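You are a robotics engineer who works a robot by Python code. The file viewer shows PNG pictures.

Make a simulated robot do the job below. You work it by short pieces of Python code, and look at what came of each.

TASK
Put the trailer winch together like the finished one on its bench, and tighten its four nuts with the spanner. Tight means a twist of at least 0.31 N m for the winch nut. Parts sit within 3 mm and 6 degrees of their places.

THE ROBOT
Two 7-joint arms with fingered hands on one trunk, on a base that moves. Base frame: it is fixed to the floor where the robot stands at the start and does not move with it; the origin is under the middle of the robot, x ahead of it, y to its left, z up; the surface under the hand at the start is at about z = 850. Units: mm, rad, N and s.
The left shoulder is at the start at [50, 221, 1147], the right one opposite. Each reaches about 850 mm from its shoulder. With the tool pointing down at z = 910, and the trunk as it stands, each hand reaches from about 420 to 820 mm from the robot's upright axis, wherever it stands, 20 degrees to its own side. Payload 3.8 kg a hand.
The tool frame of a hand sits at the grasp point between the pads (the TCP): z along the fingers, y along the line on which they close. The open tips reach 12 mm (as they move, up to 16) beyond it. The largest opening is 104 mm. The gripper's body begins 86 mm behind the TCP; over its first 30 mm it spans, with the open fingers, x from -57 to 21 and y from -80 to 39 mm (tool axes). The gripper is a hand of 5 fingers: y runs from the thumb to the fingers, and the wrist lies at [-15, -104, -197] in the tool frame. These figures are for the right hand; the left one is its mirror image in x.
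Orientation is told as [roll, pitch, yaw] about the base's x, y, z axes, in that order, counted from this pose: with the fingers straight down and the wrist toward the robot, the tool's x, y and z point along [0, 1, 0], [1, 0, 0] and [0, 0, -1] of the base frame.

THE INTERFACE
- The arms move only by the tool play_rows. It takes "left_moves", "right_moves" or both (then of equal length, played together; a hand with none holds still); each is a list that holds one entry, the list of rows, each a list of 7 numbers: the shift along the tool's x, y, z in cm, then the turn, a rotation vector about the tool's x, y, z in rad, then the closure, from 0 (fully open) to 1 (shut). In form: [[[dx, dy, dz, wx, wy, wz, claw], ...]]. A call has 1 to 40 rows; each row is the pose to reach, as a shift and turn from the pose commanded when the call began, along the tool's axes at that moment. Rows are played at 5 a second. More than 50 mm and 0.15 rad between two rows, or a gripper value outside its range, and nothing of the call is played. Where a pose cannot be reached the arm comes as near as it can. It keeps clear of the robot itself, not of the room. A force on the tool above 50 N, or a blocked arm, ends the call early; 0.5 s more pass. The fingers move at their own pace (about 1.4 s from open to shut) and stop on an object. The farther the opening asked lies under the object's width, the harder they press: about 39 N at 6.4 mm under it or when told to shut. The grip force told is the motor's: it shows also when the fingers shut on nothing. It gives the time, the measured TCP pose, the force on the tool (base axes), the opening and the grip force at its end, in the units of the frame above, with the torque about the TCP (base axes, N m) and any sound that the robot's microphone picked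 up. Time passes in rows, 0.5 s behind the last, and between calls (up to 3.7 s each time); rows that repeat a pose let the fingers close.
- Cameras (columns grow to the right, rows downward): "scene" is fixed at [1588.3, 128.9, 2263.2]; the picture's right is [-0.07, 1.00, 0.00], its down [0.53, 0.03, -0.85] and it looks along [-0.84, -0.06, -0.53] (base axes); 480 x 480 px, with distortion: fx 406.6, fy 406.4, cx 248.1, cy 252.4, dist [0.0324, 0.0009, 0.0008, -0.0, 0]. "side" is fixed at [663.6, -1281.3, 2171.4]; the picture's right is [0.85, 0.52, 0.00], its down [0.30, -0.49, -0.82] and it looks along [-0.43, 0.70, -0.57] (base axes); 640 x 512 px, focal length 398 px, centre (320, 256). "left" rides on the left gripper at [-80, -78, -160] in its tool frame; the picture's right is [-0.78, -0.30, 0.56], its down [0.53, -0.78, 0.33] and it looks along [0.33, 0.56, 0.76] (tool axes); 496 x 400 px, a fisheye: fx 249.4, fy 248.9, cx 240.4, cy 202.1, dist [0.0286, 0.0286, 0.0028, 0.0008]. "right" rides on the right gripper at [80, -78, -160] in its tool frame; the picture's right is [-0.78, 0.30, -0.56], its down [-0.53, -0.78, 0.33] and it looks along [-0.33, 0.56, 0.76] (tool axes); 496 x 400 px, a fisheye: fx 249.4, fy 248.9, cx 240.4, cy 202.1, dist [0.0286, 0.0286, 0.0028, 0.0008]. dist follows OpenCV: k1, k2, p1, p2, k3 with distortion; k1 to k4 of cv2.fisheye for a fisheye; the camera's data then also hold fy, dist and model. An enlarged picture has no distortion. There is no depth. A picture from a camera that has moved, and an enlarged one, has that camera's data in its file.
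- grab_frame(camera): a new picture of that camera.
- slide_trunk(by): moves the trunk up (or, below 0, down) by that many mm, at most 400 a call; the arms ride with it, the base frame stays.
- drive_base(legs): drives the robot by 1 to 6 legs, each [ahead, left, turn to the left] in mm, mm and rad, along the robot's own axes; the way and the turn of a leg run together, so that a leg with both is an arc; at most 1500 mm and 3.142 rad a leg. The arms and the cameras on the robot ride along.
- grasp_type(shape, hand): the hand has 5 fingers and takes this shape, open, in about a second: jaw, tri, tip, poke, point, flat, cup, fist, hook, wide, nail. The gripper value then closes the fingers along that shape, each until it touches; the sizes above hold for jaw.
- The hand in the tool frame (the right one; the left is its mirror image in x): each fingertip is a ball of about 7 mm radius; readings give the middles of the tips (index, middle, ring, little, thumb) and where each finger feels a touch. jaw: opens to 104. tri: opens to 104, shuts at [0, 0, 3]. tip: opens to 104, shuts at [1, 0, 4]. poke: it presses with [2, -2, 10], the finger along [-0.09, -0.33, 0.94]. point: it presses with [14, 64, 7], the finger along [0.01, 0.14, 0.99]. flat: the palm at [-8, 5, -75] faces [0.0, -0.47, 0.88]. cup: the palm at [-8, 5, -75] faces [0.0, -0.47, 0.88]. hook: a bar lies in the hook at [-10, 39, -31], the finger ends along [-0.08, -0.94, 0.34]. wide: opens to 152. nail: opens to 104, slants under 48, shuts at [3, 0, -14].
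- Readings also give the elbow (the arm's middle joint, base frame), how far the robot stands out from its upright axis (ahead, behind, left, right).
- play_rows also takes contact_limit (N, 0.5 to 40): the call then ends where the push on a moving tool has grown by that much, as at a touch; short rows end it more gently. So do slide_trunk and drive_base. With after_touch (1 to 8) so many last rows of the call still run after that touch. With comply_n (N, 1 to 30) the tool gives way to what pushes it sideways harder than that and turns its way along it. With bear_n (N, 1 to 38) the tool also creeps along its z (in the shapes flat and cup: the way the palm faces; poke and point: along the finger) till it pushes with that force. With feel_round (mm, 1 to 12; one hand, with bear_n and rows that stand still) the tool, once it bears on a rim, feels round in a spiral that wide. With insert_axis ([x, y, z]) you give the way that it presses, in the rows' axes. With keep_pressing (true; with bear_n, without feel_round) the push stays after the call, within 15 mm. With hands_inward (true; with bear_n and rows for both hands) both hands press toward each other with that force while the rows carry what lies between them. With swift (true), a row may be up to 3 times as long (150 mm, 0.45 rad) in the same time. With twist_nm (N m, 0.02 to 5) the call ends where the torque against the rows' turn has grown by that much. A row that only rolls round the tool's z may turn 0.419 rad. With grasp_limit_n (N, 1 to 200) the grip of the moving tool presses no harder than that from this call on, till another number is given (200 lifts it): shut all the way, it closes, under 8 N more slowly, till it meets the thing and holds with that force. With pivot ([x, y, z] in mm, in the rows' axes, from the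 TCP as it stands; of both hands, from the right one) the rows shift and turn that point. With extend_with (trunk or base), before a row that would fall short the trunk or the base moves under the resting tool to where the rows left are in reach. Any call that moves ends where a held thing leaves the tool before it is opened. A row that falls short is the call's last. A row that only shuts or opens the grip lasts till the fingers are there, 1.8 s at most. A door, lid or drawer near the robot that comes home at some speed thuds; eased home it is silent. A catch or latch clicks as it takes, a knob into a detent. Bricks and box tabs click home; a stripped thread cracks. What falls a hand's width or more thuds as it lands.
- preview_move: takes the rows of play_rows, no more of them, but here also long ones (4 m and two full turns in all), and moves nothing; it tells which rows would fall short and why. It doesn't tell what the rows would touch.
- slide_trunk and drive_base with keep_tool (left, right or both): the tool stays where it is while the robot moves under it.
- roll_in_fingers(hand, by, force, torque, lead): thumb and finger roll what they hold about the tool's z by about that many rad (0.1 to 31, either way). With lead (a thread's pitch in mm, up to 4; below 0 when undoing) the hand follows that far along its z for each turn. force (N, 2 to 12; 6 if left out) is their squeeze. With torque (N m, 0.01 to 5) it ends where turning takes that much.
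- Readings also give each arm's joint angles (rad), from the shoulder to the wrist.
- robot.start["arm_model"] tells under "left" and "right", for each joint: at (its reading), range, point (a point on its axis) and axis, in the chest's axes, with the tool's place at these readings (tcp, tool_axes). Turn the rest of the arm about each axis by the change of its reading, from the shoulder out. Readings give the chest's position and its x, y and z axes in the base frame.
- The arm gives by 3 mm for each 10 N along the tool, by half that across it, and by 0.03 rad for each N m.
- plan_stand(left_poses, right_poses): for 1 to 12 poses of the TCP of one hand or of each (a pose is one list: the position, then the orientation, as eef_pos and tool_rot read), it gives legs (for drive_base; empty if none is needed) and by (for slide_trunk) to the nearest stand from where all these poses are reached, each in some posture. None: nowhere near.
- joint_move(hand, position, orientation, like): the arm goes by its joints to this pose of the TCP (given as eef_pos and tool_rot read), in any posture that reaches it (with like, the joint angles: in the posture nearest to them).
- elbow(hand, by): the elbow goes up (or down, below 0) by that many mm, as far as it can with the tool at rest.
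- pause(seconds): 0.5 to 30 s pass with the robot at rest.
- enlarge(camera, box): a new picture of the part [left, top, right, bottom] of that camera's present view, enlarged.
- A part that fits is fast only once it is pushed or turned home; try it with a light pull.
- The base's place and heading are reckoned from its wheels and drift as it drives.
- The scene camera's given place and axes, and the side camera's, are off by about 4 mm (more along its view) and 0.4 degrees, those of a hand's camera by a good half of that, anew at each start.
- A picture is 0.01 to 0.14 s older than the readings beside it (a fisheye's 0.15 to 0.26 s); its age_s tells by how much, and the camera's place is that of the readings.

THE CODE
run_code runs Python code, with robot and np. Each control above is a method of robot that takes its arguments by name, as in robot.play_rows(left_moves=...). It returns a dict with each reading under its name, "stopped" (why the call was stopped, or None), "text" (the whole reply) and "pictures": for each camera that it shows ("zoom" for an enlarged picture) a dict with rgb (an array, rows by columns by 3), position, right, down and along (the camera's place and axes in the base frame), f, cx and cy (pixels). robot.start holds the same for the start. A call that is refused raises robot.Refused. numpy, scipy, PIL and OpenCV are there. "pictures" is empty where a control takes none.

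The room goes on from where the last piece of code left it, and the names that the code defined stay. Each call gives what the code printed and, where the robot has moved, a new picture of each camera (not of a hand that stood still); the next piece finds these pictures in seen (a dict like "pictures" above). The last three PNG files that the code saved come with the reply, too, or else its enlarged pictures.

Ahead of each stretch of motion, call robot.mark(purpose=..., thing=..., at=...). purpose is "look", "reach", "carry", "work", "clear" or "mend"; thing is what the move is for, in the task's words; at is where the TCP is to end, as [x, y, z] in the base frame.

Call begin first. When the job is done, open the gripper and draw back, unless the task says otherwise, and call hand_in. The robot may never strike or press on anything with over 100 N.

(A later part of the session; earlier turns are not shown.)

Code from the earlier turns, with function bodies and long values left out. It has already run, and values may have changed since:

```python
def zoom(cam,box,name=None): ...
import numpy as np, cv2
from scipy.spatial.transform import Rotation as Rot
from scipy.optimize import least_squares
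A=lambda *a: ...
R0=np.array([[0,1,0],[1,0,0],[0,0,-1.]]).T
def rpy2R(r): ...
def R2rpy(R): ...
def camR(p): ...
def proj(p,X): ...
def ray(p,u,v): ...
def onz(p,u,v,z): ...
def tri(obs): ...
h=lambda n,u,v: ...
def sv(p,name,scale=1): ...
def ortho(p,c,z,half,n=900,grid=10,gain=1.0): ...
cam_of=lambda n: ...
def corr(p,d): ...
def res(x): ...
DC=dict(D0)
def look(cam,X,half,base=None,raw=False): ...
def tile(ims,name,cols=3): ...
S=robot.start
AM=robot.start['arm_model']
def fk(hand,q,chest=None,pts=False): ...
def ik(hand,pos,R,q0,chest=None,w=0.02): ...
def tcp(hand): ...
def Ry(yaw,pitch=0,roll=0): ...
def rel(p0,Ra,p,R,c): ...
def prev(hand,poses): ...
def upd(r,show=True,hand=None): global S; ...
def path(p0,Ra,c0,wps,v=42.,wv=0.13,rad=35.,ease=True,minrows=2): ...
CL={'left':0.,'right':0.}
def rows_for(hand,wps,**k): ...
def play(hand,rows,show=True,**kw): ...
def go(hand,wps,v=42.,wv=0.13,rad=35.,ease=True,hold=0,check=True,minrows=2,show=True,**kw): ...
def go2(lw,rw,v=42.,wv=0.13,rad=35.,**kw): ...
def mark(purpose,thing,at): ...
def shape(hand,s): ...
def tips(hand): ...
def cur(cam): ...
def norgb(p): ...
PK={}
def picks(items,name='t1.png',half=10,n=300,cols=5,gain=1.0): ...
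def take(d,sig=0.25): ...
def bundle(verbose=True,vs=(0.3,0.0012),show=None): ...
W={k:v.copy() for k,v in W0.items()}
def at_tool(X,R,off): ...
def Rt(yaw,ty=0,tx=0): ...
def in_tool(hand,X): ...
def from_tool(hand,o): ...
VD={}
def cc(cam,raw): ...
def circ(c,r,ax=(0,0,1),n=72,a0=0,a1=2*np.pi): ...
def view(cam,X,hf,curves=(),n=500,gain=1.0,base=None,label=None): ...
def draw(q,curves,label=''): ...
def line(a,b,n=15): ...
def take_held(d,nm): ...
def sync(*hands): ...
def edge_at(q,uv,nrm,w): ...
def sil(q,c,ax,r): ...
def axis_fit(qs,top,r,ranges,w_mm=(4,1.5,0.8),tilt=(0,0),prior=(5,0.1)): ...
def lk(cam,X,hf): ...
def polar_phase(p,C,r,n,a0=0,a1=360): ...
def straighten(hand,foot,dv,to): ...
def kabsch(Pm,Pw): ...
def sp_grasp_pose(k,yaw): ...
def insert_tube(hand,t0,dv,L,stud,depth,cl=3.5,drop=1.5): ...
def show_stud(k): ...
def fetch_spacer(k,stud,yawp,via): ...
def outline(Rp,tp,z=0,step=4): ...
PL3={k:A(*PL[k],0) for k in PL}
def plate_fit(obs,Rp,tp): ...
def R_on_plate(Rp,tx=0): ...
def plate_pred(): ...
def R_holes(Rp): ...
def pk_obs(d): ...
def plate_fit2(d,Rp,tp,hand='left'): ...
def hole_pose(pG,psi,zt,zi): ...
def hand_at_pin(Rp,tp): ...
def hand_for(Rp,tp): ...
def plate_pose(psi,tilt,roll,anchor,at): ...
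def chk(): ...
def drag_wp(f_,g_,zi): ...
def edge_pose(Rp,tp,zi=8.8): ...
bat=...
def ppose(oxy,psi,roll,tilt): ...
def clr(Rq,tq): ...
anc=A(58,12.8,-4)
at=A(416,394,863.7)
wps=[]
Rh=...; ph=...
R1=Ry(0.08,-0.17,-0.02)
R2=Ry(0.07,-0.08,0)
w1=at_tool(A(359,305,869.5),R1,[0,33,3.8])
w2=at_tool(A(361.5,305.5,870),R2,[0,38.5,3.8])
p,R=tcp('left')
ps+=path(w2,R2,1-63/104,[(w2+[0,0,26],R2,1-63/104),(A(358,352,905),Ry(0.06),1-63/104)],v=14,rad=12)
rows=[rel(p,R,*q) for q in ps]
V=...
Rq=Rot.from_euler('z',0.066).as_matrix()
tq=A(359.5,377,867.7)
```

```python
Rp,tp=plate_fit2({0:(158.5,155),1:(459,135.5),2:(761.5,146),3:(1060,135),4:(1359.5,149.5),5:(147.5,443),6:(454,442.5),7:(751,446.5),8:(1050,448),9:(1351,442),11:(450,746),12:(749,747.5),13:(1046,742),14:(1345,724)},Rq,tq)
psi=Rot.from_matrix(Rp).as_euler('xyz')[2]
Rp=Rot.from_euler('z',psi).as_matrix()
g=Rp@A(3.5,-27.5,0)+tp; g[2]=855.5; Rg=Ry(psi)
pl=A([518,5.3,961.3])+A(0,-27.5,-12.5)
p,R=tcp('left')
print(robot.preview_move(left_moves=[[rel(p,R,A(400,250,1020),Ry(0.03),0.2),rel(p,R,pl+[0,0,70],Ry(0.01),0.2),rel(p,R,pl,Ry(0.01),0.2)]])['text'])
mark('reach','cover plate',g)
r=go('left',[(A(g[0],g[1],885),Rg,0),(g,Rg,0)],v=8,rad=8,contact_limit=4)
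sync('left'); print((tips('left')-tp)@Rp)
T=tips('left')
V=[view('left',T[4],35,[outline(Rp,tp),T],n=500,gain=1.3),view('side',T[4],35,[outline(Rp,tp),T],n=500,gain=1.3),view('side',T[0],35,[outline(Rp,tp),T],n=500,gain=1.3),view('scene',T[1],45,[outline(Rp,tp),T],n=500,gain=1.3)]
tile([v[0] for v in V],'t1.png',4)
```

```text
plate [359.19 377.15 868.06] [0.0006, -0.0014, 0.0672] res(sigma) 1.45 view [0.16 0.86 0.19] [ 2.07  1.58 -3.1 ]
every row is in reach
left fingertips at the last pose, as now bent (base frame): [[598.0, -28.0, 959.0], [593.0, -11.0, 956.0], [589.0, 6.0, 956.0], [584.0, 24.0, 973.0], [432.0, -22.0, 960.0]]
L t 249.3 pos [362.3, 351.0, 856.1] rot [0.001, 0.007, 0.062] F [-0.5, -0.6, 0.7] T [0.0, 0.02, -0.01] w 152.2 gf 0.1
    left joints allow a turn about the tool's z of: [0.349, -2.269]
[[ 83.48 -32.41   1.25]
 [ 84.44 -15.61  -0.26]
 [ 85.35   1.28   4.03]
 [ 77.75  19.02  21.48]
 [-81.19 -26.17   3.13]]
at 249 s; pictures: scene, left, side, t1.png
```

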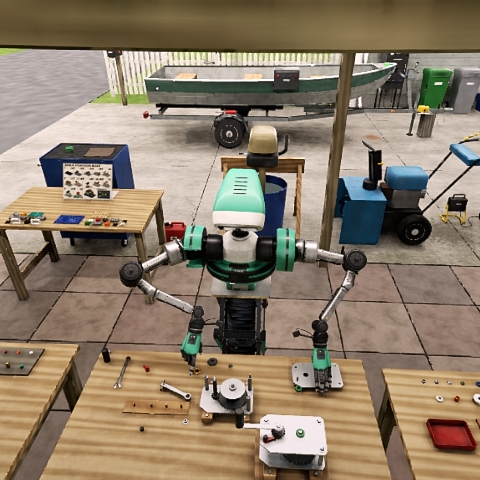

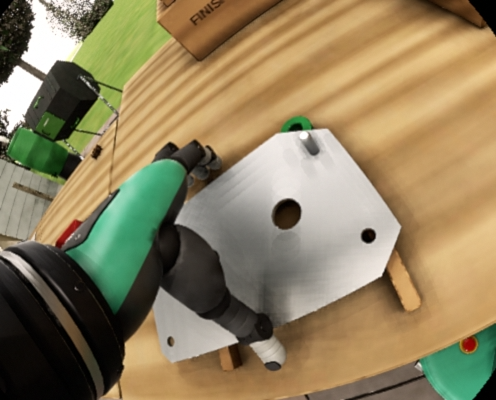

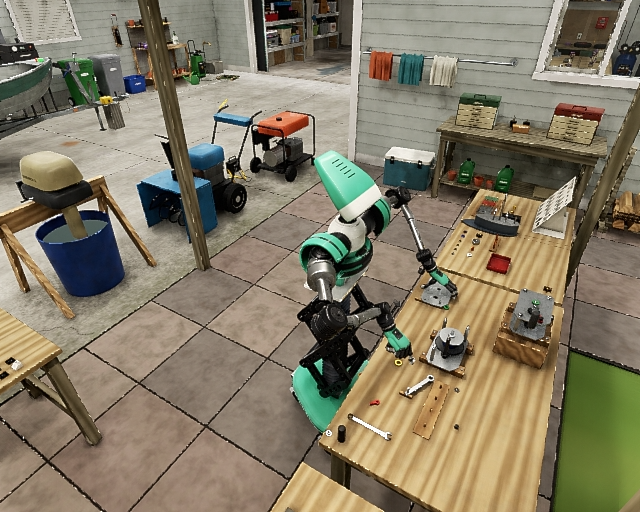

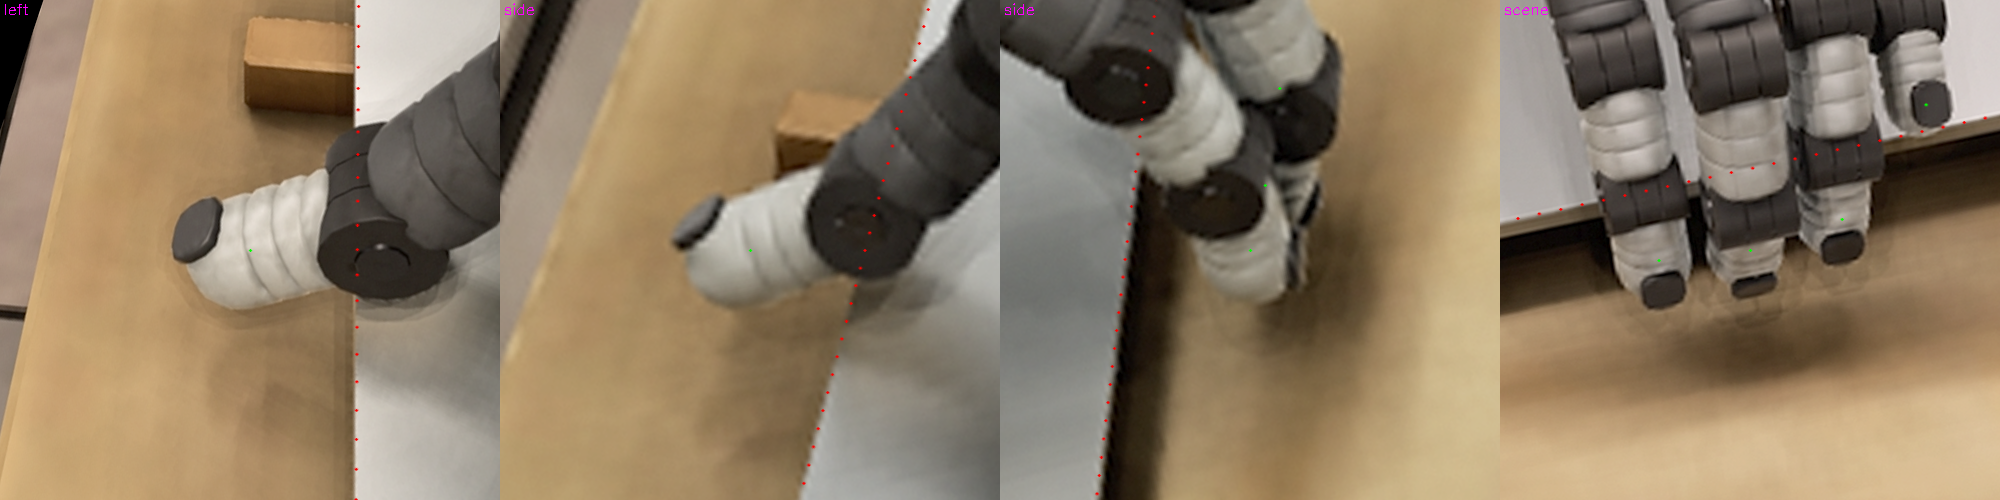

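```python
p,R=tcp('left')
g2=p+Rp@A(-3.0,-0.5,0)+[0,0,2.0]; Rg=Ry(psi,0.010,0)
rows=[rel(p,R,g2,Rg,0.05)]+[rel(p,R,g2,Rg,0.13)]+[rel(p,R,g2,Rg,0.22)]*4
r=play('left',rows,grasp_limit_n=26)
sync('left'); print((tips('left')-tp)@Rp); print(S['left_fingertips'])
p,R=tcp('left'); print('touch', [(Rp.T@(R@A(t)+p-tp)) if t is not None else None for t in S['left_touch']])
T=tips('left')
V=[view('left',T[4],35,[outline(Rp,tp),T],n=500,gain=1.3),view('side',T[4],35,[outline(Rp,tp),T],n=500,gain=1.3),view('side',T[0],35,[outline(Rp,tp),T],n=500,gain=1.3),view('scene',T[1],45,[outline(Rp,tp),T],n=500,gain=1.3)]
tile([v[0] for v in V],'t1.png',4)
```

```text
L t 251.8 pos [361.4, 351.1, 858.6] rot [0.005, 0.006, 0.065] F [-0.2, 0.1, 4.5] T [-0.04, 0.1, -0.13] w 126.9 gf 25.8
    left_mean force: [0.91, 0.24, 3.37] | left_touch: [[-6.2, 67.1, -8.4], [10.5, 66.7, -5.5], [27.0, 67.0, -7.9], -, [0.4, -65.5, -7.8]] | right_mean force: [-0.24, -0.12, -0.15] | left joints allow a turn about the tool's z of: [0.349, -2.269]
[[ 71.56 -31.69  -4.66]
 [ 70.79 -15.78  -7.01]
 [ 72.16   0.4   -3.17]
 [ 61.8   16.88  13.45]
 [-71.63 -27.41  -4.49]]
[[-5.4, 71.6, -5.5], [10.5, 70.8, -3.1], [26.7, 72.1, -6.9], [43.2, 61.6, -23.4], [-1.5, -71.6, -4.8]]
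touch [array([ 67.08, -32.49,  -1.74]), array([ 66.71, -15.78,  -4.58]), array([67.06,  0.71, -2.14]), None, array([-65.51, -25.53,  -1.52])]
at 252 s; pictures: scene, left, side, t1.png
```

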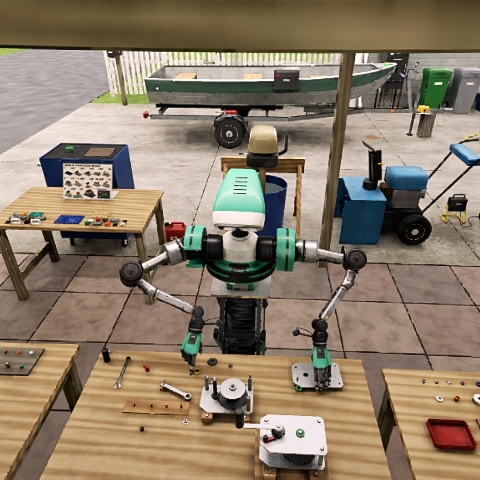

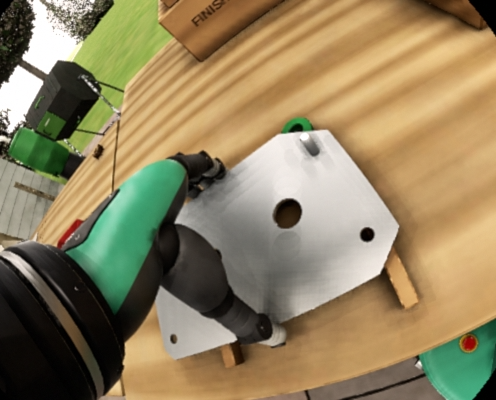

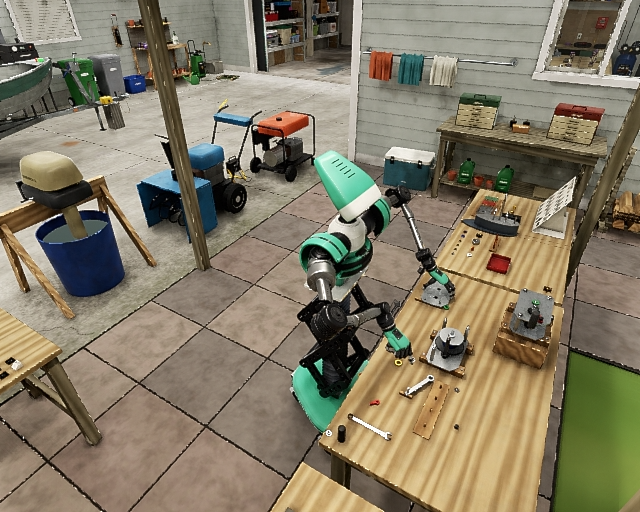

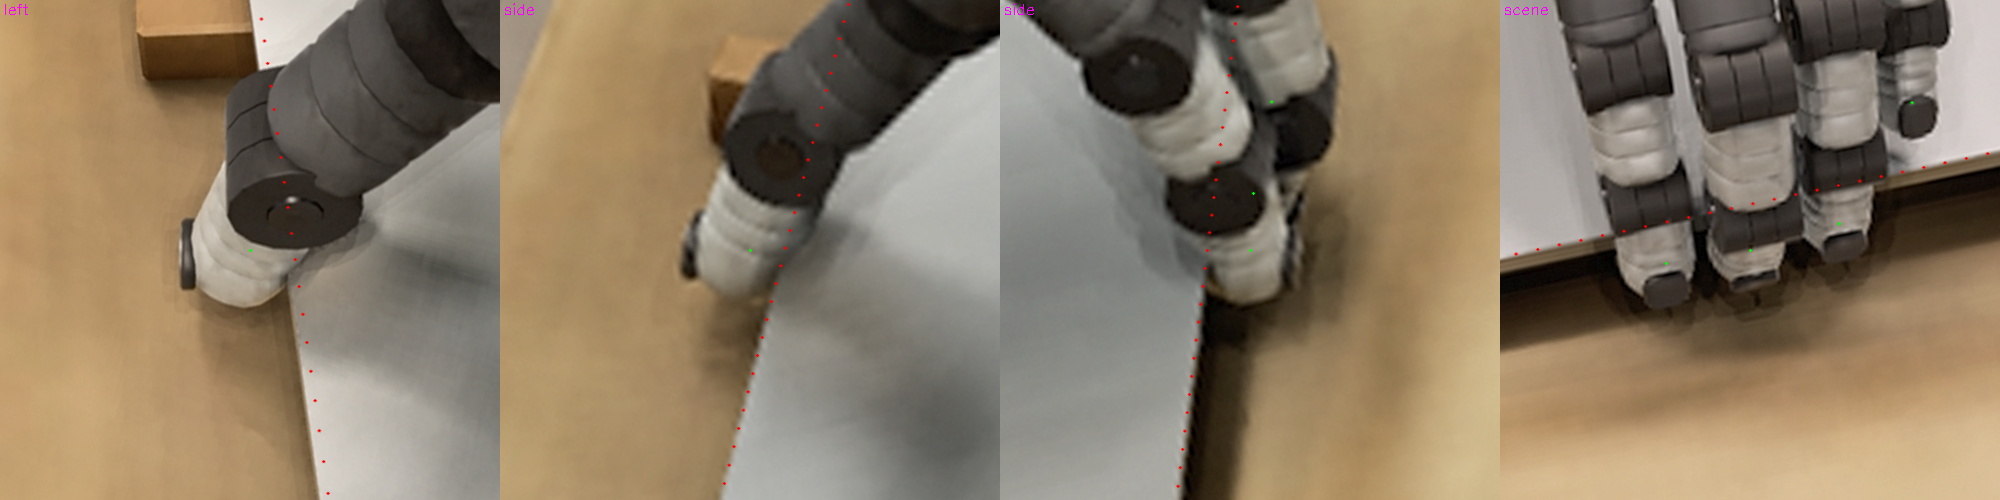

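```python
p,R=tcp('left'); Rin0=R.T@Rp; tin0=R.T@(tp-p)
mark('carry','cover plate',[518,-22,952])
r=go('left',[(p+[0,0,13],R,None)],v=4,hold=3)
sync('left'); print(S['left_fingertips'])
Rq,tq=plate_pred()
for k in PL3: W['q'+k]=Rq@PL3[k]+tq
picks([('left','qpA',12),('left','qpC',12),('left','qpY',16),('left','qpP',12),('left','b1',12),('scene','qpA',12),('scene','qpB',12),('scene','qpC',12),('scene','qpY',16),('scene','qpP',12),('side','qpB',12),('side','qpC',12),('side','qpY',16),('side','qpP',12),('side','qpG',14)])
```

```text
L t 254.1 pos [360.3, 349.6, 874.3] rot [0.008, 0.006, 0.067] F [-0.1, 0.5, 7.7] T [-0.04, 0.0, -0.04] w 115.9 gf 3.8
    left_mean force: [1.1, 0.32, 3.19] | left_touch: [[-6.1, 59.8, 6.0], [11.6, 59.7, 6.1], -, -, [-1.7, -64.0, 6.8]] | right_mean force: [0.04, 0.31, -0.01] | left joints allow a turn about the tool's z of: [0.349, -2.269]
[[-4.9, 59.3, 1.6], [10.9, 63.0, 1.2], [27.0, 67.9, -5.0], [42.9, 57.2, -19.3], [0.3, -59.5, -0.6]]
at 254 s; pictures: scene, left, side, t1.png
```

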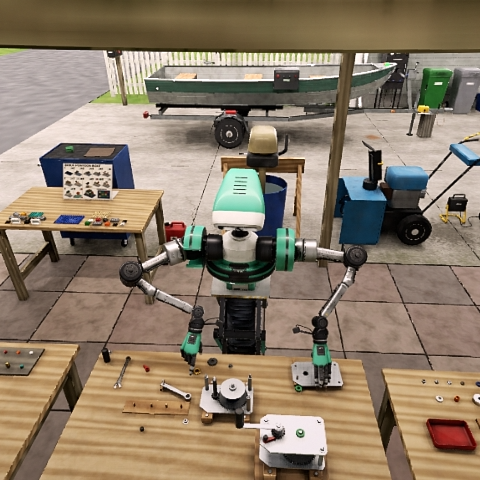

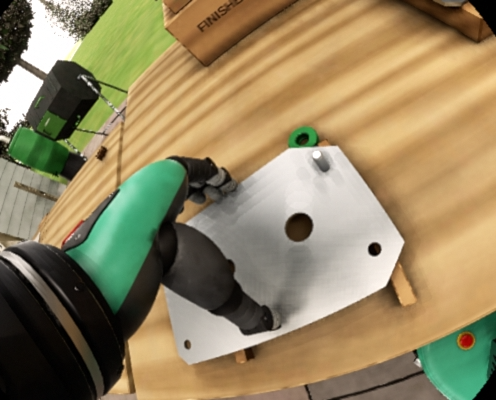

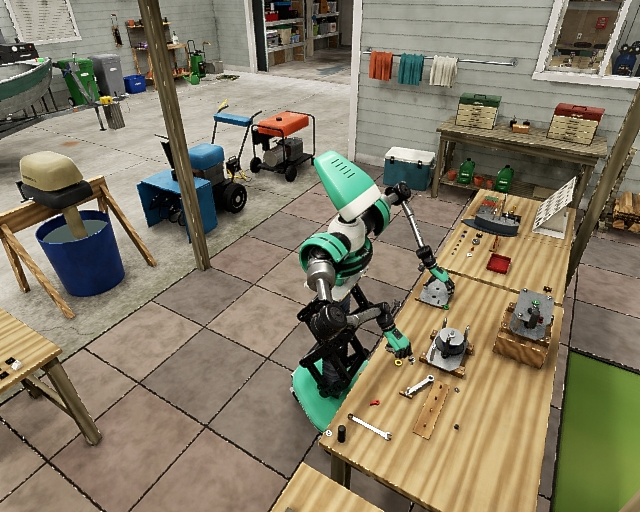

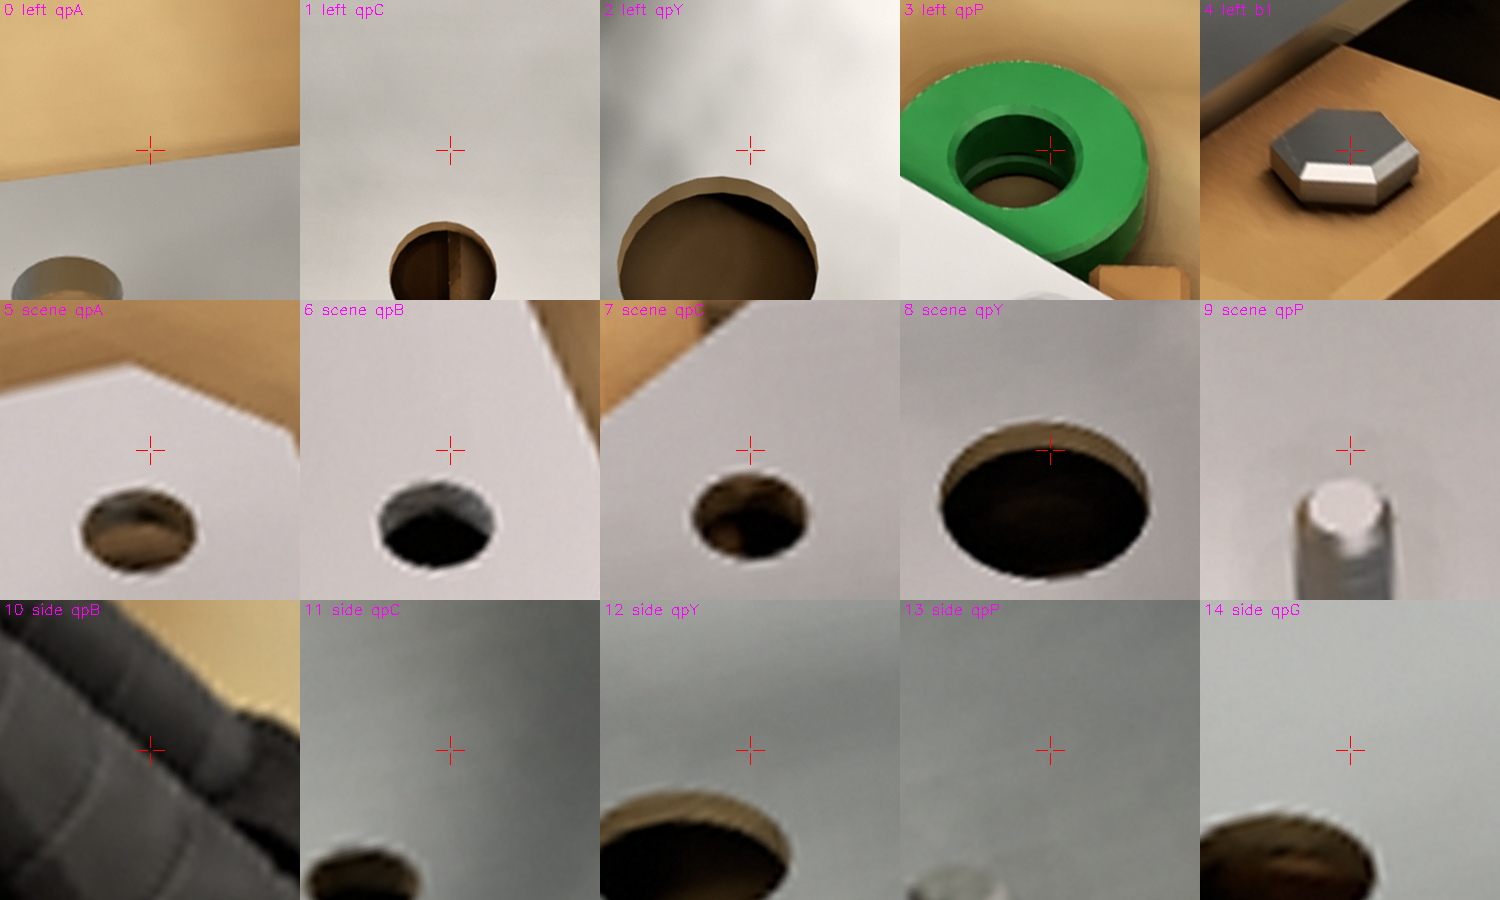

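```python
def end_pose(hand,Rp,tp,out,zb,roll=0.56,xc=None):
    s=1 if hand=='left' else -1
    xc=(0 if s>0 else -2) if xc is None else xc
    X=A(xc,(81+out) if s>0 else (-129-out),zb)
    Rr=Rp@Rot.from_euler('x',-s*roll).as_matrix()@R0
    return at_tool(Rp@X+tp,Rr,[0,0,3.0]),Rr
tp=A(359.2,377.15,867.7)
RF=Rot.from_euler('z',0.01).as_matrix(); tF=A(518,5.3,961.3)
for ro in (0.45,0.56,0.65):
  for nm,(Rq,tq) in dict(pick=(Rp,tp),up=(Rp,tp+[0,0,150]),above=(RF,tF+[0,0,60]),place=(RF,tF)).items():
    o=[]
    for hd in ('left','right'):
        ph,Rh=end_pose(hd,Rq,tq,5,-8.5,ro)
        q,e,er,m=ik(hd,ph,Rh,A(S[hd+'_joint angles']))
        o.append('%s e %.1f %.3f minmargin %.2f J%d'%(hd,e,er,m.min(),m.argmin()+1))
    print(ro,nm,o)
rl=[];rr=[]
for Rq,tq in [(Rp,tp+[0,0,40]),(Rp,tp),(Rp,tp+[0,0,150]),(RF,tF+[0,0,60]),(RF,tF)]:
    rl.append(rel(*tcp('left'),*end_pose('left',Rq,tq,5,-8.5),0.5)); rr.append(rel(*tcp('right'),*end_pose('right',Rq,tq,5,-8.5),0.5))
print(robot.preview_move(left_moves=[rl],right_moves=[rr])['text'])
```

```text
0.45 pick ['left e 0.0 0.000 minmargin 0.89 J2', 'right e 0.0 0.000 minmargin 0.15 J5']
0.45 up ['left e 0.0 0.000 minmargin 0.45 J2', 'right e 0.0 0.000 minmargin 0.34 J2']
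0.45 above ['left e 0.0 0.000 minmargin 0.60 J4', 'right e 0.0 0.000 minmargin 0.61 J4']
0.45 place ['left e 0.0 0.000 minmargin 0.68 J4', 'right e 0.0 0.000 minmargin 0.61 J5']
0.56 pick ['left e 0.0 0.000 minmargin 0.96 J2', 'right e 0.0 0.001 minmargin 0.03 J5']
0.56 up ['left e 0.0 0.000 minmargin 0.49 J2', 'right e 0.0 0.000 minmargin 0.36 J5']
0.56 above ['left e 0.0 0.000 minmargin 0.61 J4', 'right e 0.0 0.000 minmargin 0.62 J4']
0.56 place ['left e 0.0 0.000 minmargin 0.70 J4', 'right e 0.0 0.000 minmargin 0.70 J5']
0.65 pick ['left e 0.0 0.000 minmargin 1.01 J2', 'right e 0.7 0.013 minmargin 0.00 J5']
0.65 up ['left e 0.0 0.000 minmargin 0.53 J2', 'right e 0.0 0.000 minmargin 0.25 J5']
0.65 above ['left e 0.0 0.000 minmargin 0.62 J4', 'right e 0.0 0.000 minmargin 0.64 J4']
0.65 place ['left e 0.0 0.000 minmargin 0.71 J4', 'right e 0.0 0.000 minmargin 0.73 J4']
every row is in reach
left fingertips at the last pose, as now bent (base frame): [[577.0, 89.0, 952.0], [580.0, 103.0, 944.0], [584.0, 120.0, 940.0], [573.0, 141.0, 945.0], [458.0, 93.0, 950.0]]
right fingertips at the last pose, as now bent (base frame): [[576.0, -127.0, 954.0], [514.0, -162.0, 990.0], [511.0, -181.0, 990.0], [510.0, -193.0, 989.0], [459.0, -129.0, 954.0]]
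at 254 s; pictures: scene, side
```

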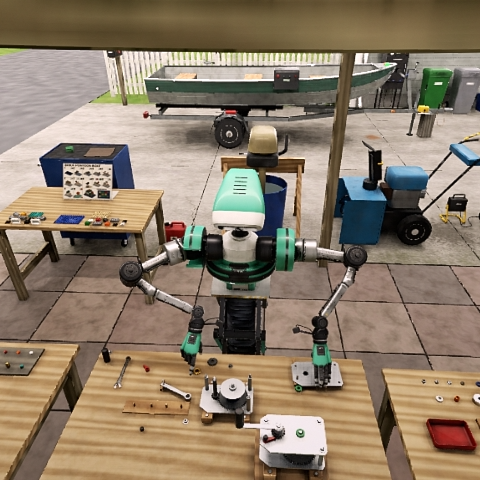

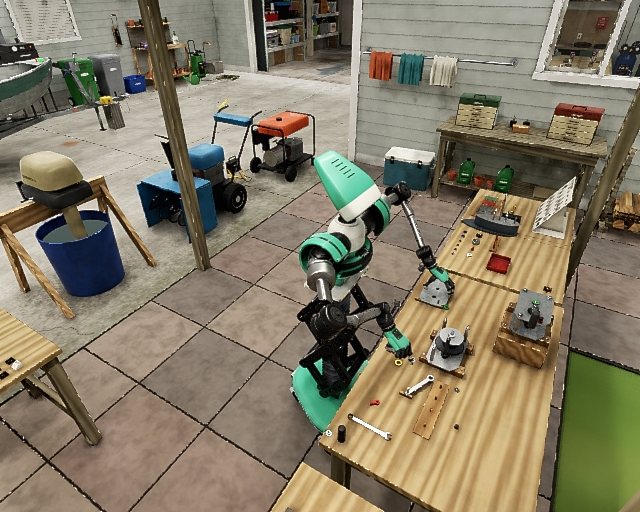

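```python
for ro in (0.5,0.56):
  for nm,(Rq,tq) in dict(pick=(Rp,tp),up=(Rp,tp+[0,0,150]),place=(RF,tF)).items():
    for hd in ('left','right'):
        ph,Rh=end_pose(hd,Rq,tq,5,-8.5,ro)
        q,e,er,m=ik(hd,ph,Rh,A(S[hd+'_joint angles']))
        P=fk(hd,q,pts=True)[2]
        print(ro,nm,hd,'q',q,'elbow',P[3].round(0),'wrist',P[5].round(0),P[6].round(0),'tcp',ph.round(0))
print(S['right_joint angles'],S['right_elbow'],AM['right']['range'])
print([k for k in S if 'stand' in k or 'chest' in k],[S[k] for k in S if 'stand' in k or 'chest' in k])
```

```text
0.5 pick left q [-0.09  1.65 -0.78  1.56  0.19  0.42  1.8 ] elbow [  38.  514. 1282.] wrist [ 242.  565. 1028.] [276. 546. 989.] tcp [353. 464. 862.]
0.5 pick right q [ 1.33 -0.13 -2.1   1.47 -2.77  0.91 -0.75] elbow [ 289. -158. 1191.] wrist [ 269.  127. 1028.] [301. 151. 989.] tcp [366. 242. 862.]
0.5 up left q [ 0.14  2.09 -0.93  1.84  0.3   0.51  1.95] elbow [  22.  486. 1409.] wrist [ 242.  565. 1178.] [ 276.  546. 1139.] tcp [ 353.  464. 1012.]
0.5 up right q [ 1.65 -0.04 -1.91  1.75 -2.44  1.04 -0.87] elbow [ 308. -181. 1288.] wrist [ 269.  127. 1178.] [ 301.  151. 1139.] tcp [ 366.  242. 1012.]
0.5 place left q [ 0.53  0.71 -0.72  1.83  0.72 -0.95  0.93] elbow [ 150.  397. 1089.] wrist [ 412.  199. 1121.] [ 445.  179. 1083.] tcp [517.  93. 955.]
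0.5 place right q [ 1.16  1.02 -1.51  1.82 -2.21  0.58 -1.94] elbow [ 180. -454. 1208.] wrist [ 414. -239. 1121.] [ 447. -218. 1083.] tcp [ 517. -130.  955.]
0.56 pick left q [-0.03  1.61 -0.83  1.5   0.16  0.49  1.84] elbow [  37.  513. 1272.] wrist [ 241.  575. 1021.] [276. 554. 984.] tcp [353. 465. 862.]
0.56 pick right q [ 1.33 -0.11 -2.12  1.49 -2.84  0.87 -0.66] elbow [ 290. -164. 1191.] wrist [ 270.  118. 1021.] [302. 143. 984.] tcp [366. 242. 862.]
0.56 up left q [ 0.12  2.07 -0.93  1.8   0.34  0.57  1.94] elbow [  25.  488. 1404.] wrist [ 241.  575. 1171.] [ 276.  554. 1134.] tcp [ 353.  465. 1012.]
0.56 up right q [ 1.65 -0.02 -1.93  1.78 -2.5   1.   -0.79] elbow [ 309. -188. 1288.] wrist [ 270.  118. 1171.] [ 302.  143. 1134.] tcp [ 366.  242. 1012.]
0.56 place left q [ 0.5   0.72 -0.69  1.82  0.77 -0.89  0.91] elbow [ 144.  399. 1087.] wrist [ 411.  209. 1114.] [ 445.  186. 1077.] tcp [517.  93. 955.]
0.56 place right q [ 1.14  1.03 -1.5   1.8  -2.16  0.51 -1.97] elbow [ 176. -457. 1207.] wrist [ 414. -249. 1114.] [ 447. -225. 1077.] tcp [ 517. -130.  955.]
[1.452, 1.007, -2.094, 2.32, -2.779, 1.295, -1.262] [195.0, -453.3, 1242.7] [[-1.15192, 2.96706], [-0.40143, 2.56563], [-2.56563, 2.56563], [0.03491, 2.51327], [-2.86234, 2.86234], [-2.00713, 2.00713], [-3.00197, 3.00197]]
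['stands out', 'chest position', 'chest axes'] [[440.0, 316.0, 578.0, 525.0], [-22.1, -0.3, 1283.8], [[0.9996, 0.0001, -0.0278], [-0.0001, 1.0, 0.0007], [0.0278, -0.0007, 0.9996]]]
at 254 s; pictures: none, as the robot has not moved
```

```python
RO=0.52
pL,RL=end_pose('left',Rp,tp,17,6,RO); pR,RR=end_pose('right',Rp,tp,19,6,RO)
p,R=tcp('left')
mark('mend','cover plate',p+[0,15,24])
r=go('left',[(p+[0,0,12],R,0.22),(p+[0,15,26],R,0.22)],v=14,rad=8)
shape('left','tip'); shape('right','tip'); sync()
mark('reach','cover plate',pL)
cL=1-42/104; cR=1-38/104
lw=[(A(355,445,903),Ry(0.067,0,-0.35),cL),(pL+[0,0,14],RL,cL),(pL,RL,cL)]
rw=[(A(348,-90,930),Ry(-0.1,0,0.1),0.3),(A(352,170,925),Ry(0.05,0,0.42),cR),(pR+[0,-4,18],RR,cR),(pR,RR,cR)]
b=rows_for('right',rw,v=40,rad=40); a=rows_for('left',lw,v=16,wv=0.06,rad=20)
print(len(a),len(b)); n=max(len(a),len(b)); a+=[a[-1]]*(n-len(a)); b+=[b[-1]]*(n-len(b))
t=robot.preview_move(left_moves=[a],right_moves=[b])['text']; print(t)
assert 'every row is in reach' in t
r=robot.play_rows(left_moves=[a],right_moves=[b]); CL['left']=cL; CL['right']=cR; upd(r); sync()
for k in PL3: W['q'+k]=Rp@PL3[k]+tp
picks([('left','qpA',12),('left','qpB',12),('left','qpG',14),('left','qpY',16),('left','qpC',12),('right','qpC',12),('right','qpY',16),('right','qpP',12),('right','qpG',14),('right','qpA',12),('scene','qpA',12),('scene','qpB',12),('scene','qpC',12),('scene','qpP',12),('side','qpB',12)])
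```

```text
L t 255.2 pos [359.1, 351.9, 882.1] rot [0.004, 0.005, 0.07] F [-1.7, 0.2, -0.9] T [0.02, -0.02, 0.01] w 118.3 gf 0.1
STOPPED: stopped in row 4 (left hand): the held thing left the tool; the commanded pose is now the measured one
    left joints allow a turn about the tool's z of: [0.349, -2.269] | stopped in row 4 (left hand): the held thing left the tool; the commanded pose is now the measured one
left tip [[-0.4, 58.6, 2.4], [9.2, -2.4, -43.2], [25.1, -6.6, -50.9], [36.9, -7.7, -55.9], [-0.4, -59.8, 2.0]] 104.1
right tip [[0.7, 57.6, 2.4], [-9.3, -3.5, -46.7], [-24.6, -6.8, -56.3], [-35.6, -7.4, -61.4], [-0.3, -58.7, 1.7]] 98.3
12 13
every row is in reach
left fingertips at the last pose, as now bent (base frame): [[411.0, 479.0, 874.0], [347.0, 507.0, 913.0], [342.0, 524.0, 912.0], [341.0, 537.0, 911.0], [293.0, 472.0, 875.0]]
right fingertips at the last pose, as now bent (base frame): [[425.0, 234.0, 875.0], [365.0, 197.0, 913.0], [364.0, 178.0, 913.0], [363.0, 166.0, 912.0], [308.0, 225.0, 875.0]]
L t 260.1 pos [353.7, 475.6, 875.8] rot [-0.516, 0.001, 0.07] F [0.6, -0.7, -0.3] T [0.02, 0.04, 0.01] w 41.0 gf 0.1
R t 260.1 pos [369.0, 227.9, 876.0] rot [0.515, -0.001, 0.068] F [-1.1, 0.4, 0.0] T [-0.01, 0.02, 0.03] w 37.2 gf 0.1
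    left joints allow a turn about the tool's z of: [1.396, -1.222] | right joints allow a turn about the tool's z of: [1.396, 0.0]
at 260 s; pictures: scene, right, left, side, t1.png
```

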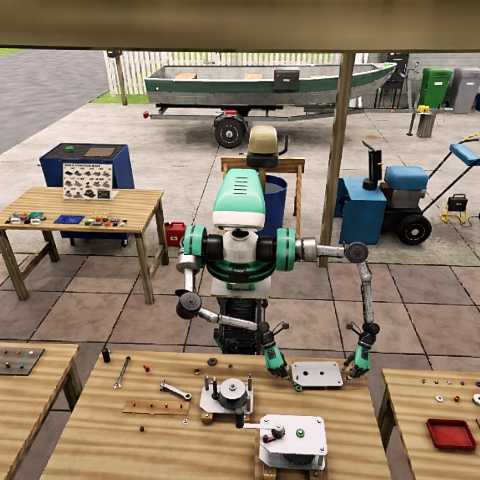

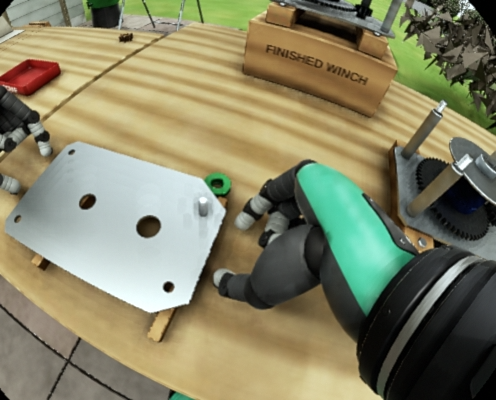

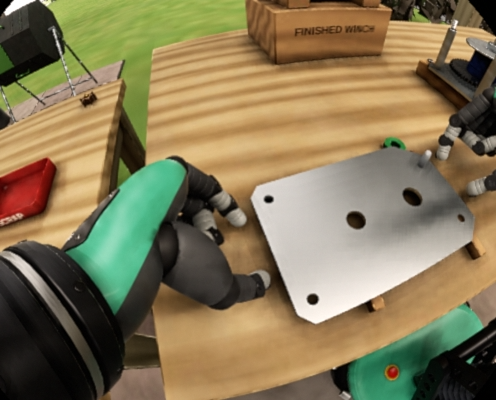

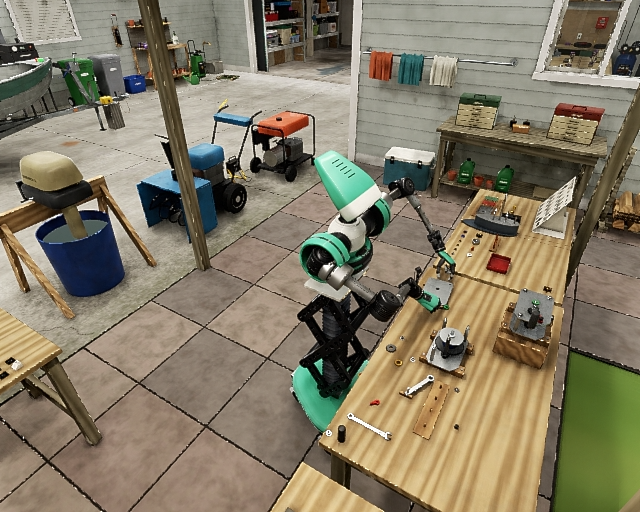

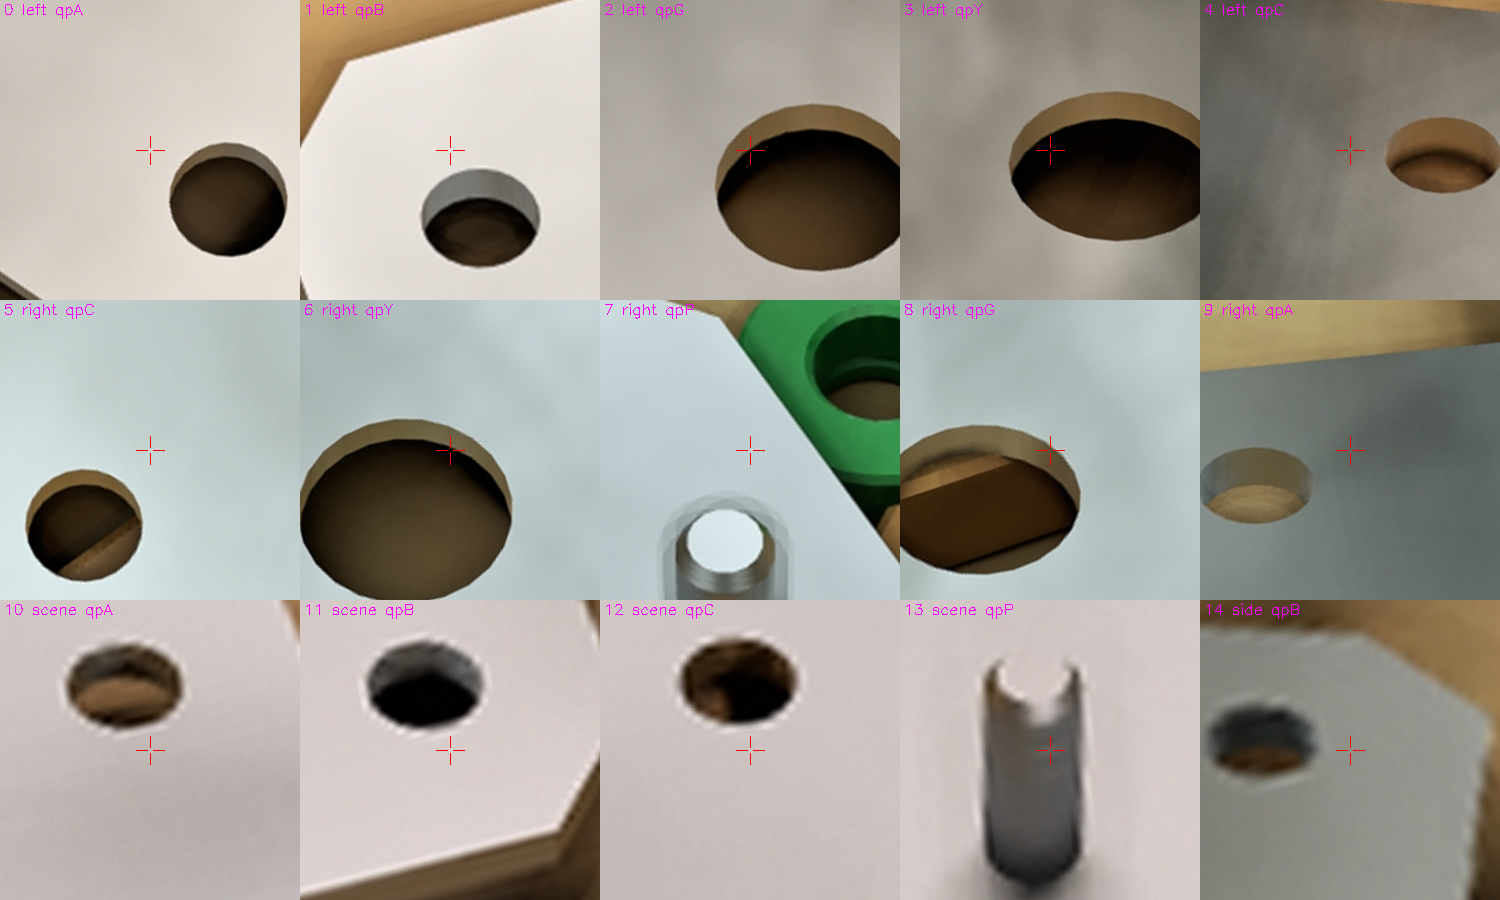

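```python
def plate_fit3(d,Rp,tp,flat=None):
    O=[]
    for i,(uu,vv) in d.items():
        cam,k,raw,p,X,a,b,s,n,cols=PK[i]; uu-=(i%cols)*n; vv-=(i//cols)*n
        Y=X+(uu-n/2)*s*a+(vv-n/2)*s*b; O.append((cam,k,raw,proj(p,Y)[0]))
    sl={'left':slice(6,12),'right':slice(12,18)}
    def f(x):
        R_=Rot.from_rotvec(x[3:6]).as_matrix()@Rp; r=[]
        for cam,k,raw,uv in O:
            X=R_@PL3[k[1:]]+tp+x[:3] if k[0]=='q' else W[k]
            q=corr(raw,DC[cam]+(x[sl[cam]] if cam in sl else 0))
            r+=list((proj(q,X)[0]-uv)*np.linalg.norm(X-q['position'])/q['f']/(0.2 if cam in sl else 0.4))
        return np.r_[r,x[6:9]/0.9,x[9:12]/0.003,x[12:15]/0.9,x[15:18]/0.003,x[:3]/(A(10,10,0.2) if flat else 10),x[3:6]/(A(.001,.001,.1) if flat else 0.1)]
    s=least_squares(f,np.zeros(18),loss='soft_l1',x_scale=[1,1,1,.01,.01,.01]*3); R_=Rot.from_rotvec(s.x[3:6]).as_matrix()@Rp
    for hd in sl:
        raws=[o[2] for o in O if o[0]==hd]
        if raws: VD[(hd,tuple(np.round(raws[0]['position'],1)))]=s.x[sl[hd]]; print(hd,'view',s.x[sl[hd]][:3],s.x[sl[hd]][3:]*1000)
    rs=np.abs(s.fun[:-18]).reshape(-1,2).max(1)
    print('plate',tp+s.x[:3],Rot.from_matrix(R_).as_euler('xyz').round(4).tolist(),'res(sigma)',rs.round(1)); return R_,tp+s.x[:3]
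Rp,tp=plate_fit3({0:(228,199),1:(480.5,217.5),2:(816,187),3:(1116,166),4:(1442,155),5:(84,525),6:(406,511),7:(725,541),8:(977,499.5),9:(1256,485),10:(125,685),11:(425,684),12:(738,681),13:(1033,676),14:(1262,741)},Rp,tp,flat=True)
for hd in ('left','right'): print(hd,S[hd+'_fingertips']); print((tips(hd)-tp)@Rp)
TL=tips('left'); TR=tips('right')
V=[view('right',(TL[0]+TL[4])/2,55,[outline(Rp,tp),TL],n=480,gain=1.3),view('left',(TR[0]+TR[4])/2,55,[outline(Rp,tp),TR],n=480,gain=1.3),view('scene',(TL[0]+TL[4])/2,55,[outline(Rp,tp),TL],n=480,gain=1.3),view('scene',(TR[0]+TR[4])/2,55,[outline(Rp,tp),TR,np.vstack(bat)],n=480,gain=1.3),
view('left',(TL[0]+TL[4])/2,55,[outline(Rp,tp),TL],n=480,gain=1.3),view('right',(TR[0]+TR[4])/2,55,[outline(Rp,tp),TR,np.vstack(bat)],n=480,gain=1.3),view('side',(TL[0]+TL[4])/2,55,[outline(Rp,tp),TL],n=480,gain=1.3),view('side',(TR[0]+TR[4])/2,55,[outline(Rp,tp),TR,np.vstack(bat)],n=480,gain=1.3)]
tile([v[0] for v in V],'t1.png',4)
```

```text
left view [-0.27  0.11  0.42] [ 0.37 -0.32 -0.74]
right view [-0.76 -1.06 -0.89] [-2.5   1.15 -1.21]
plate [351.81 376.89 867.76] [0.0001, -0.0001, 0.0662] res(sigma) [0.4 0.6 0.8 0.8 0.4 1.1 2.2 0.1 2.  0.4 0.2 0.5 0.2 0.9 0.8]
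left [[0.3, 27.6, 4.3], [9.2, -3.3, -47.1], [25.3, -7.1, -55.6], [36.5, -7.8, -60.2], [-0.6, -28.9, 3.0]]
[[ 36.08  97.45   3.95]
 [  5.1  130.49  44.26]
 [  1.21 148.67  43.68]
 [  0.46 160.68  42.13]
 [-20.42  97.06   5.62]]
right [[-0.1, 25.6, 4.2], [-9.3, -3.5, -46.7], [-24.6, -6.8, -56.3], [-35.6, -7.4, -61.4], [-0.1, -27.4, 2.6]]
[[  31.81 -147.98    4.43]
 [   2.73 -181.11   44.17]
 [  -0.55 -199.15   44.99]
 [  -1.13 -211.24   44.  ]
 [ -21.19 -148.83    5.8 ]]
at 260 s; pictures: t1.png
```

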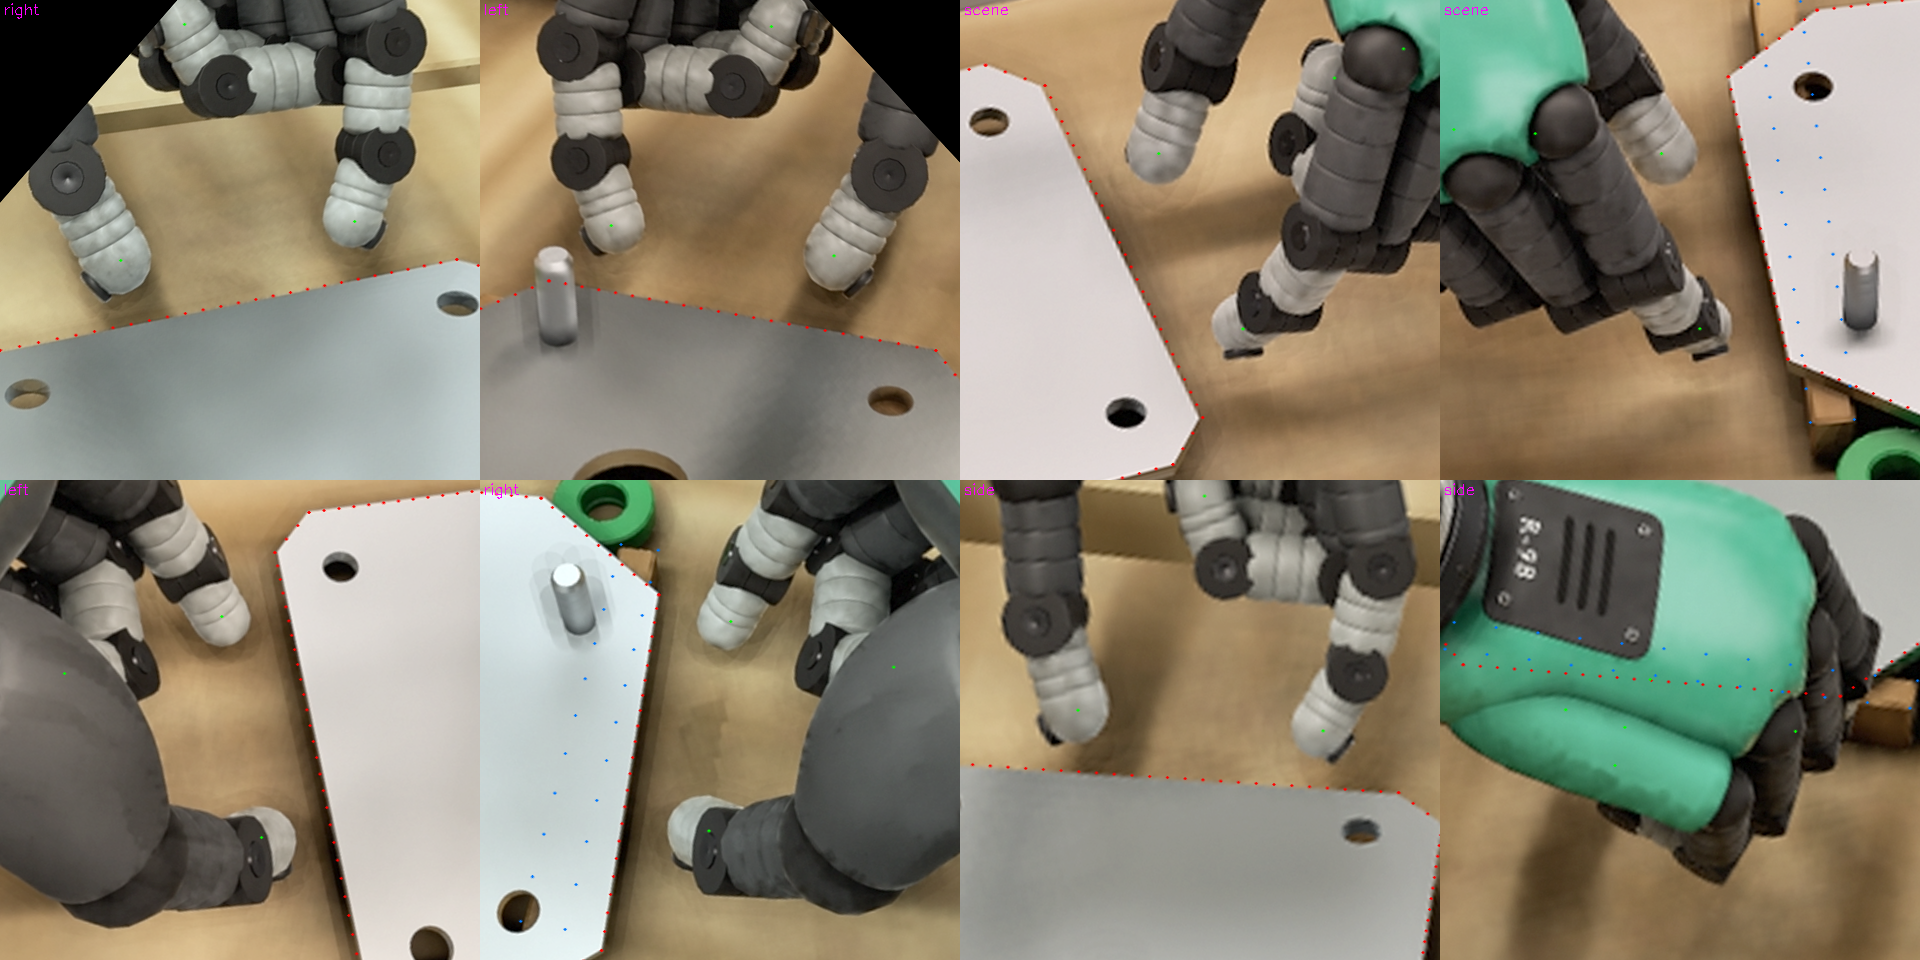

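```python
def end_pose(hand,Rp,tp,out,zb,roll=0.52,xc=None):
    s=1 if hand=='left' else -1
    xc=(0 if s>0 else -2) if xc is None else xc
    X=A(xc,(81+out) if s>0 else (-129-out),zb)
    Rr=Rp@Rot.from_euler('x',-s*roll).as_matrix()@R0@Rot.from_rotvec([-0.025,0,0]).as_matrix()
    return at_tool(Rp@X+tp,Rr,[0,-0.7,3.5]),Rr
def both(lposes,rposes,check=True,**kw):
    a=[rel(*tcp('left'),*q) for q in lposes]; b=[rel(*tcp('right'),*q) for q in rposes]
    n=max(len(a),len(b)); a+=[a[-1]]*(n-len(a)); b+=[b[-1]]*(n-len(b)); assert n<=40,n
    if check:
        t=robot.preview_move(left_moves=[a],right_moves=[b])['text']; assert 'every row is in reach' in t,t
    r=robot.play_rows(left_moves=[a],right_moves=[b],**kw); CL['left']=a[-1][6]; CL['right']=b[-1][6]
    return upd(r)
Rp=Rot.from_euler('z',0.0662).as_matrix()
PLs={}
for hd in ('left','right'):
    a=end_pose(hd,Rp,tp,13,-3); b=end_pose(hd,Rp,tp,9.5,-8.8)
    PLs[hd]=path(*tcp(hd),CL[hd],[(a[0],a[1],CL[hd]),(b[0],b[1],CL[hd])],v=5,rad=4)
mark('reach','cover plate',end_pose('left',Rp,tp,-4,-8.8)[0])
r=both(PLs['left'],PLs['right'],contact_limit=4); sync()
for hd in ('left','right'): print(hd); print(((tips(hd)-tp)@Rp)[[0,4]],S[hd+'_touch'] if hd+'_touch' in r else None)
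TL=tips('left'); TR=tips('right')
V=[view('left',(TL[0]+TL[4])/2,50,[outline(Rp,tp),TL],n=480,gain=1.3),view('right',(TR[0]+TR[4])/2,50,[outline(Rp,tp),TR],n=480,gain=1.3),view('scene',(TL[0]+TL[4])/2,50,[outline(Rp,tp),TL],n=480,gain=1.3),view('scene',(TR[0]+TR[4])/2,50,[outline(Rp,tp),TR],n=480,gain=1.3)]
tile([v[0] for v in V],'t1.png',4)
```

```text
L t 262.2 pos [344.7, 468.9, 863.3] rot [-0.517, -0.015, 0.072] F [0.3, 0.4, 1.2] T [0.03, 0.02, -0.02] w 41.5 gf 0.0
R t 262.2 pos [359.1, 237.4, 863.0] rot [0.525, -0.02, 0.052] F [0.0, 0.1, 1.4] T [0.04, 0.02, -0.01] w 37.4 gf 0.1
STOPPED: stopped in row 6 (left hand): the force on the tool changed by as much as was asked; the commanded pose now lies on the row's line, as far along as the tool got
    left_touch: [-, -, -, -, [4.8, -30.7, 11.4]] | right_touch: [-, -, -, -, [-5.1, -29.1, 11.5]] | left joints allow a turn about the tool's z of: [1.571, -2.443] | right joints allow a turn about the tool's z of: [1.396, 0.0] | stopped in row 6 (left hand): the force on the tool changed by as much as was asked; the commanded pose now lies on the row's line, as far along as the tool got
left
[[ 26.89  90.85  -7.99]
 [-29.62  90.42  -7.37]] [None, None, None, None, [4.8, -30.7, 11.4]]
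right
[[  23.63 -138.36   -7.45]
 [ -29.4  -138.41   -7.11]] [None, None, None, None, [-5.1, -29.1, 11.5]]
at 262 s; pictures: scene, right, left, side, t1.png
```

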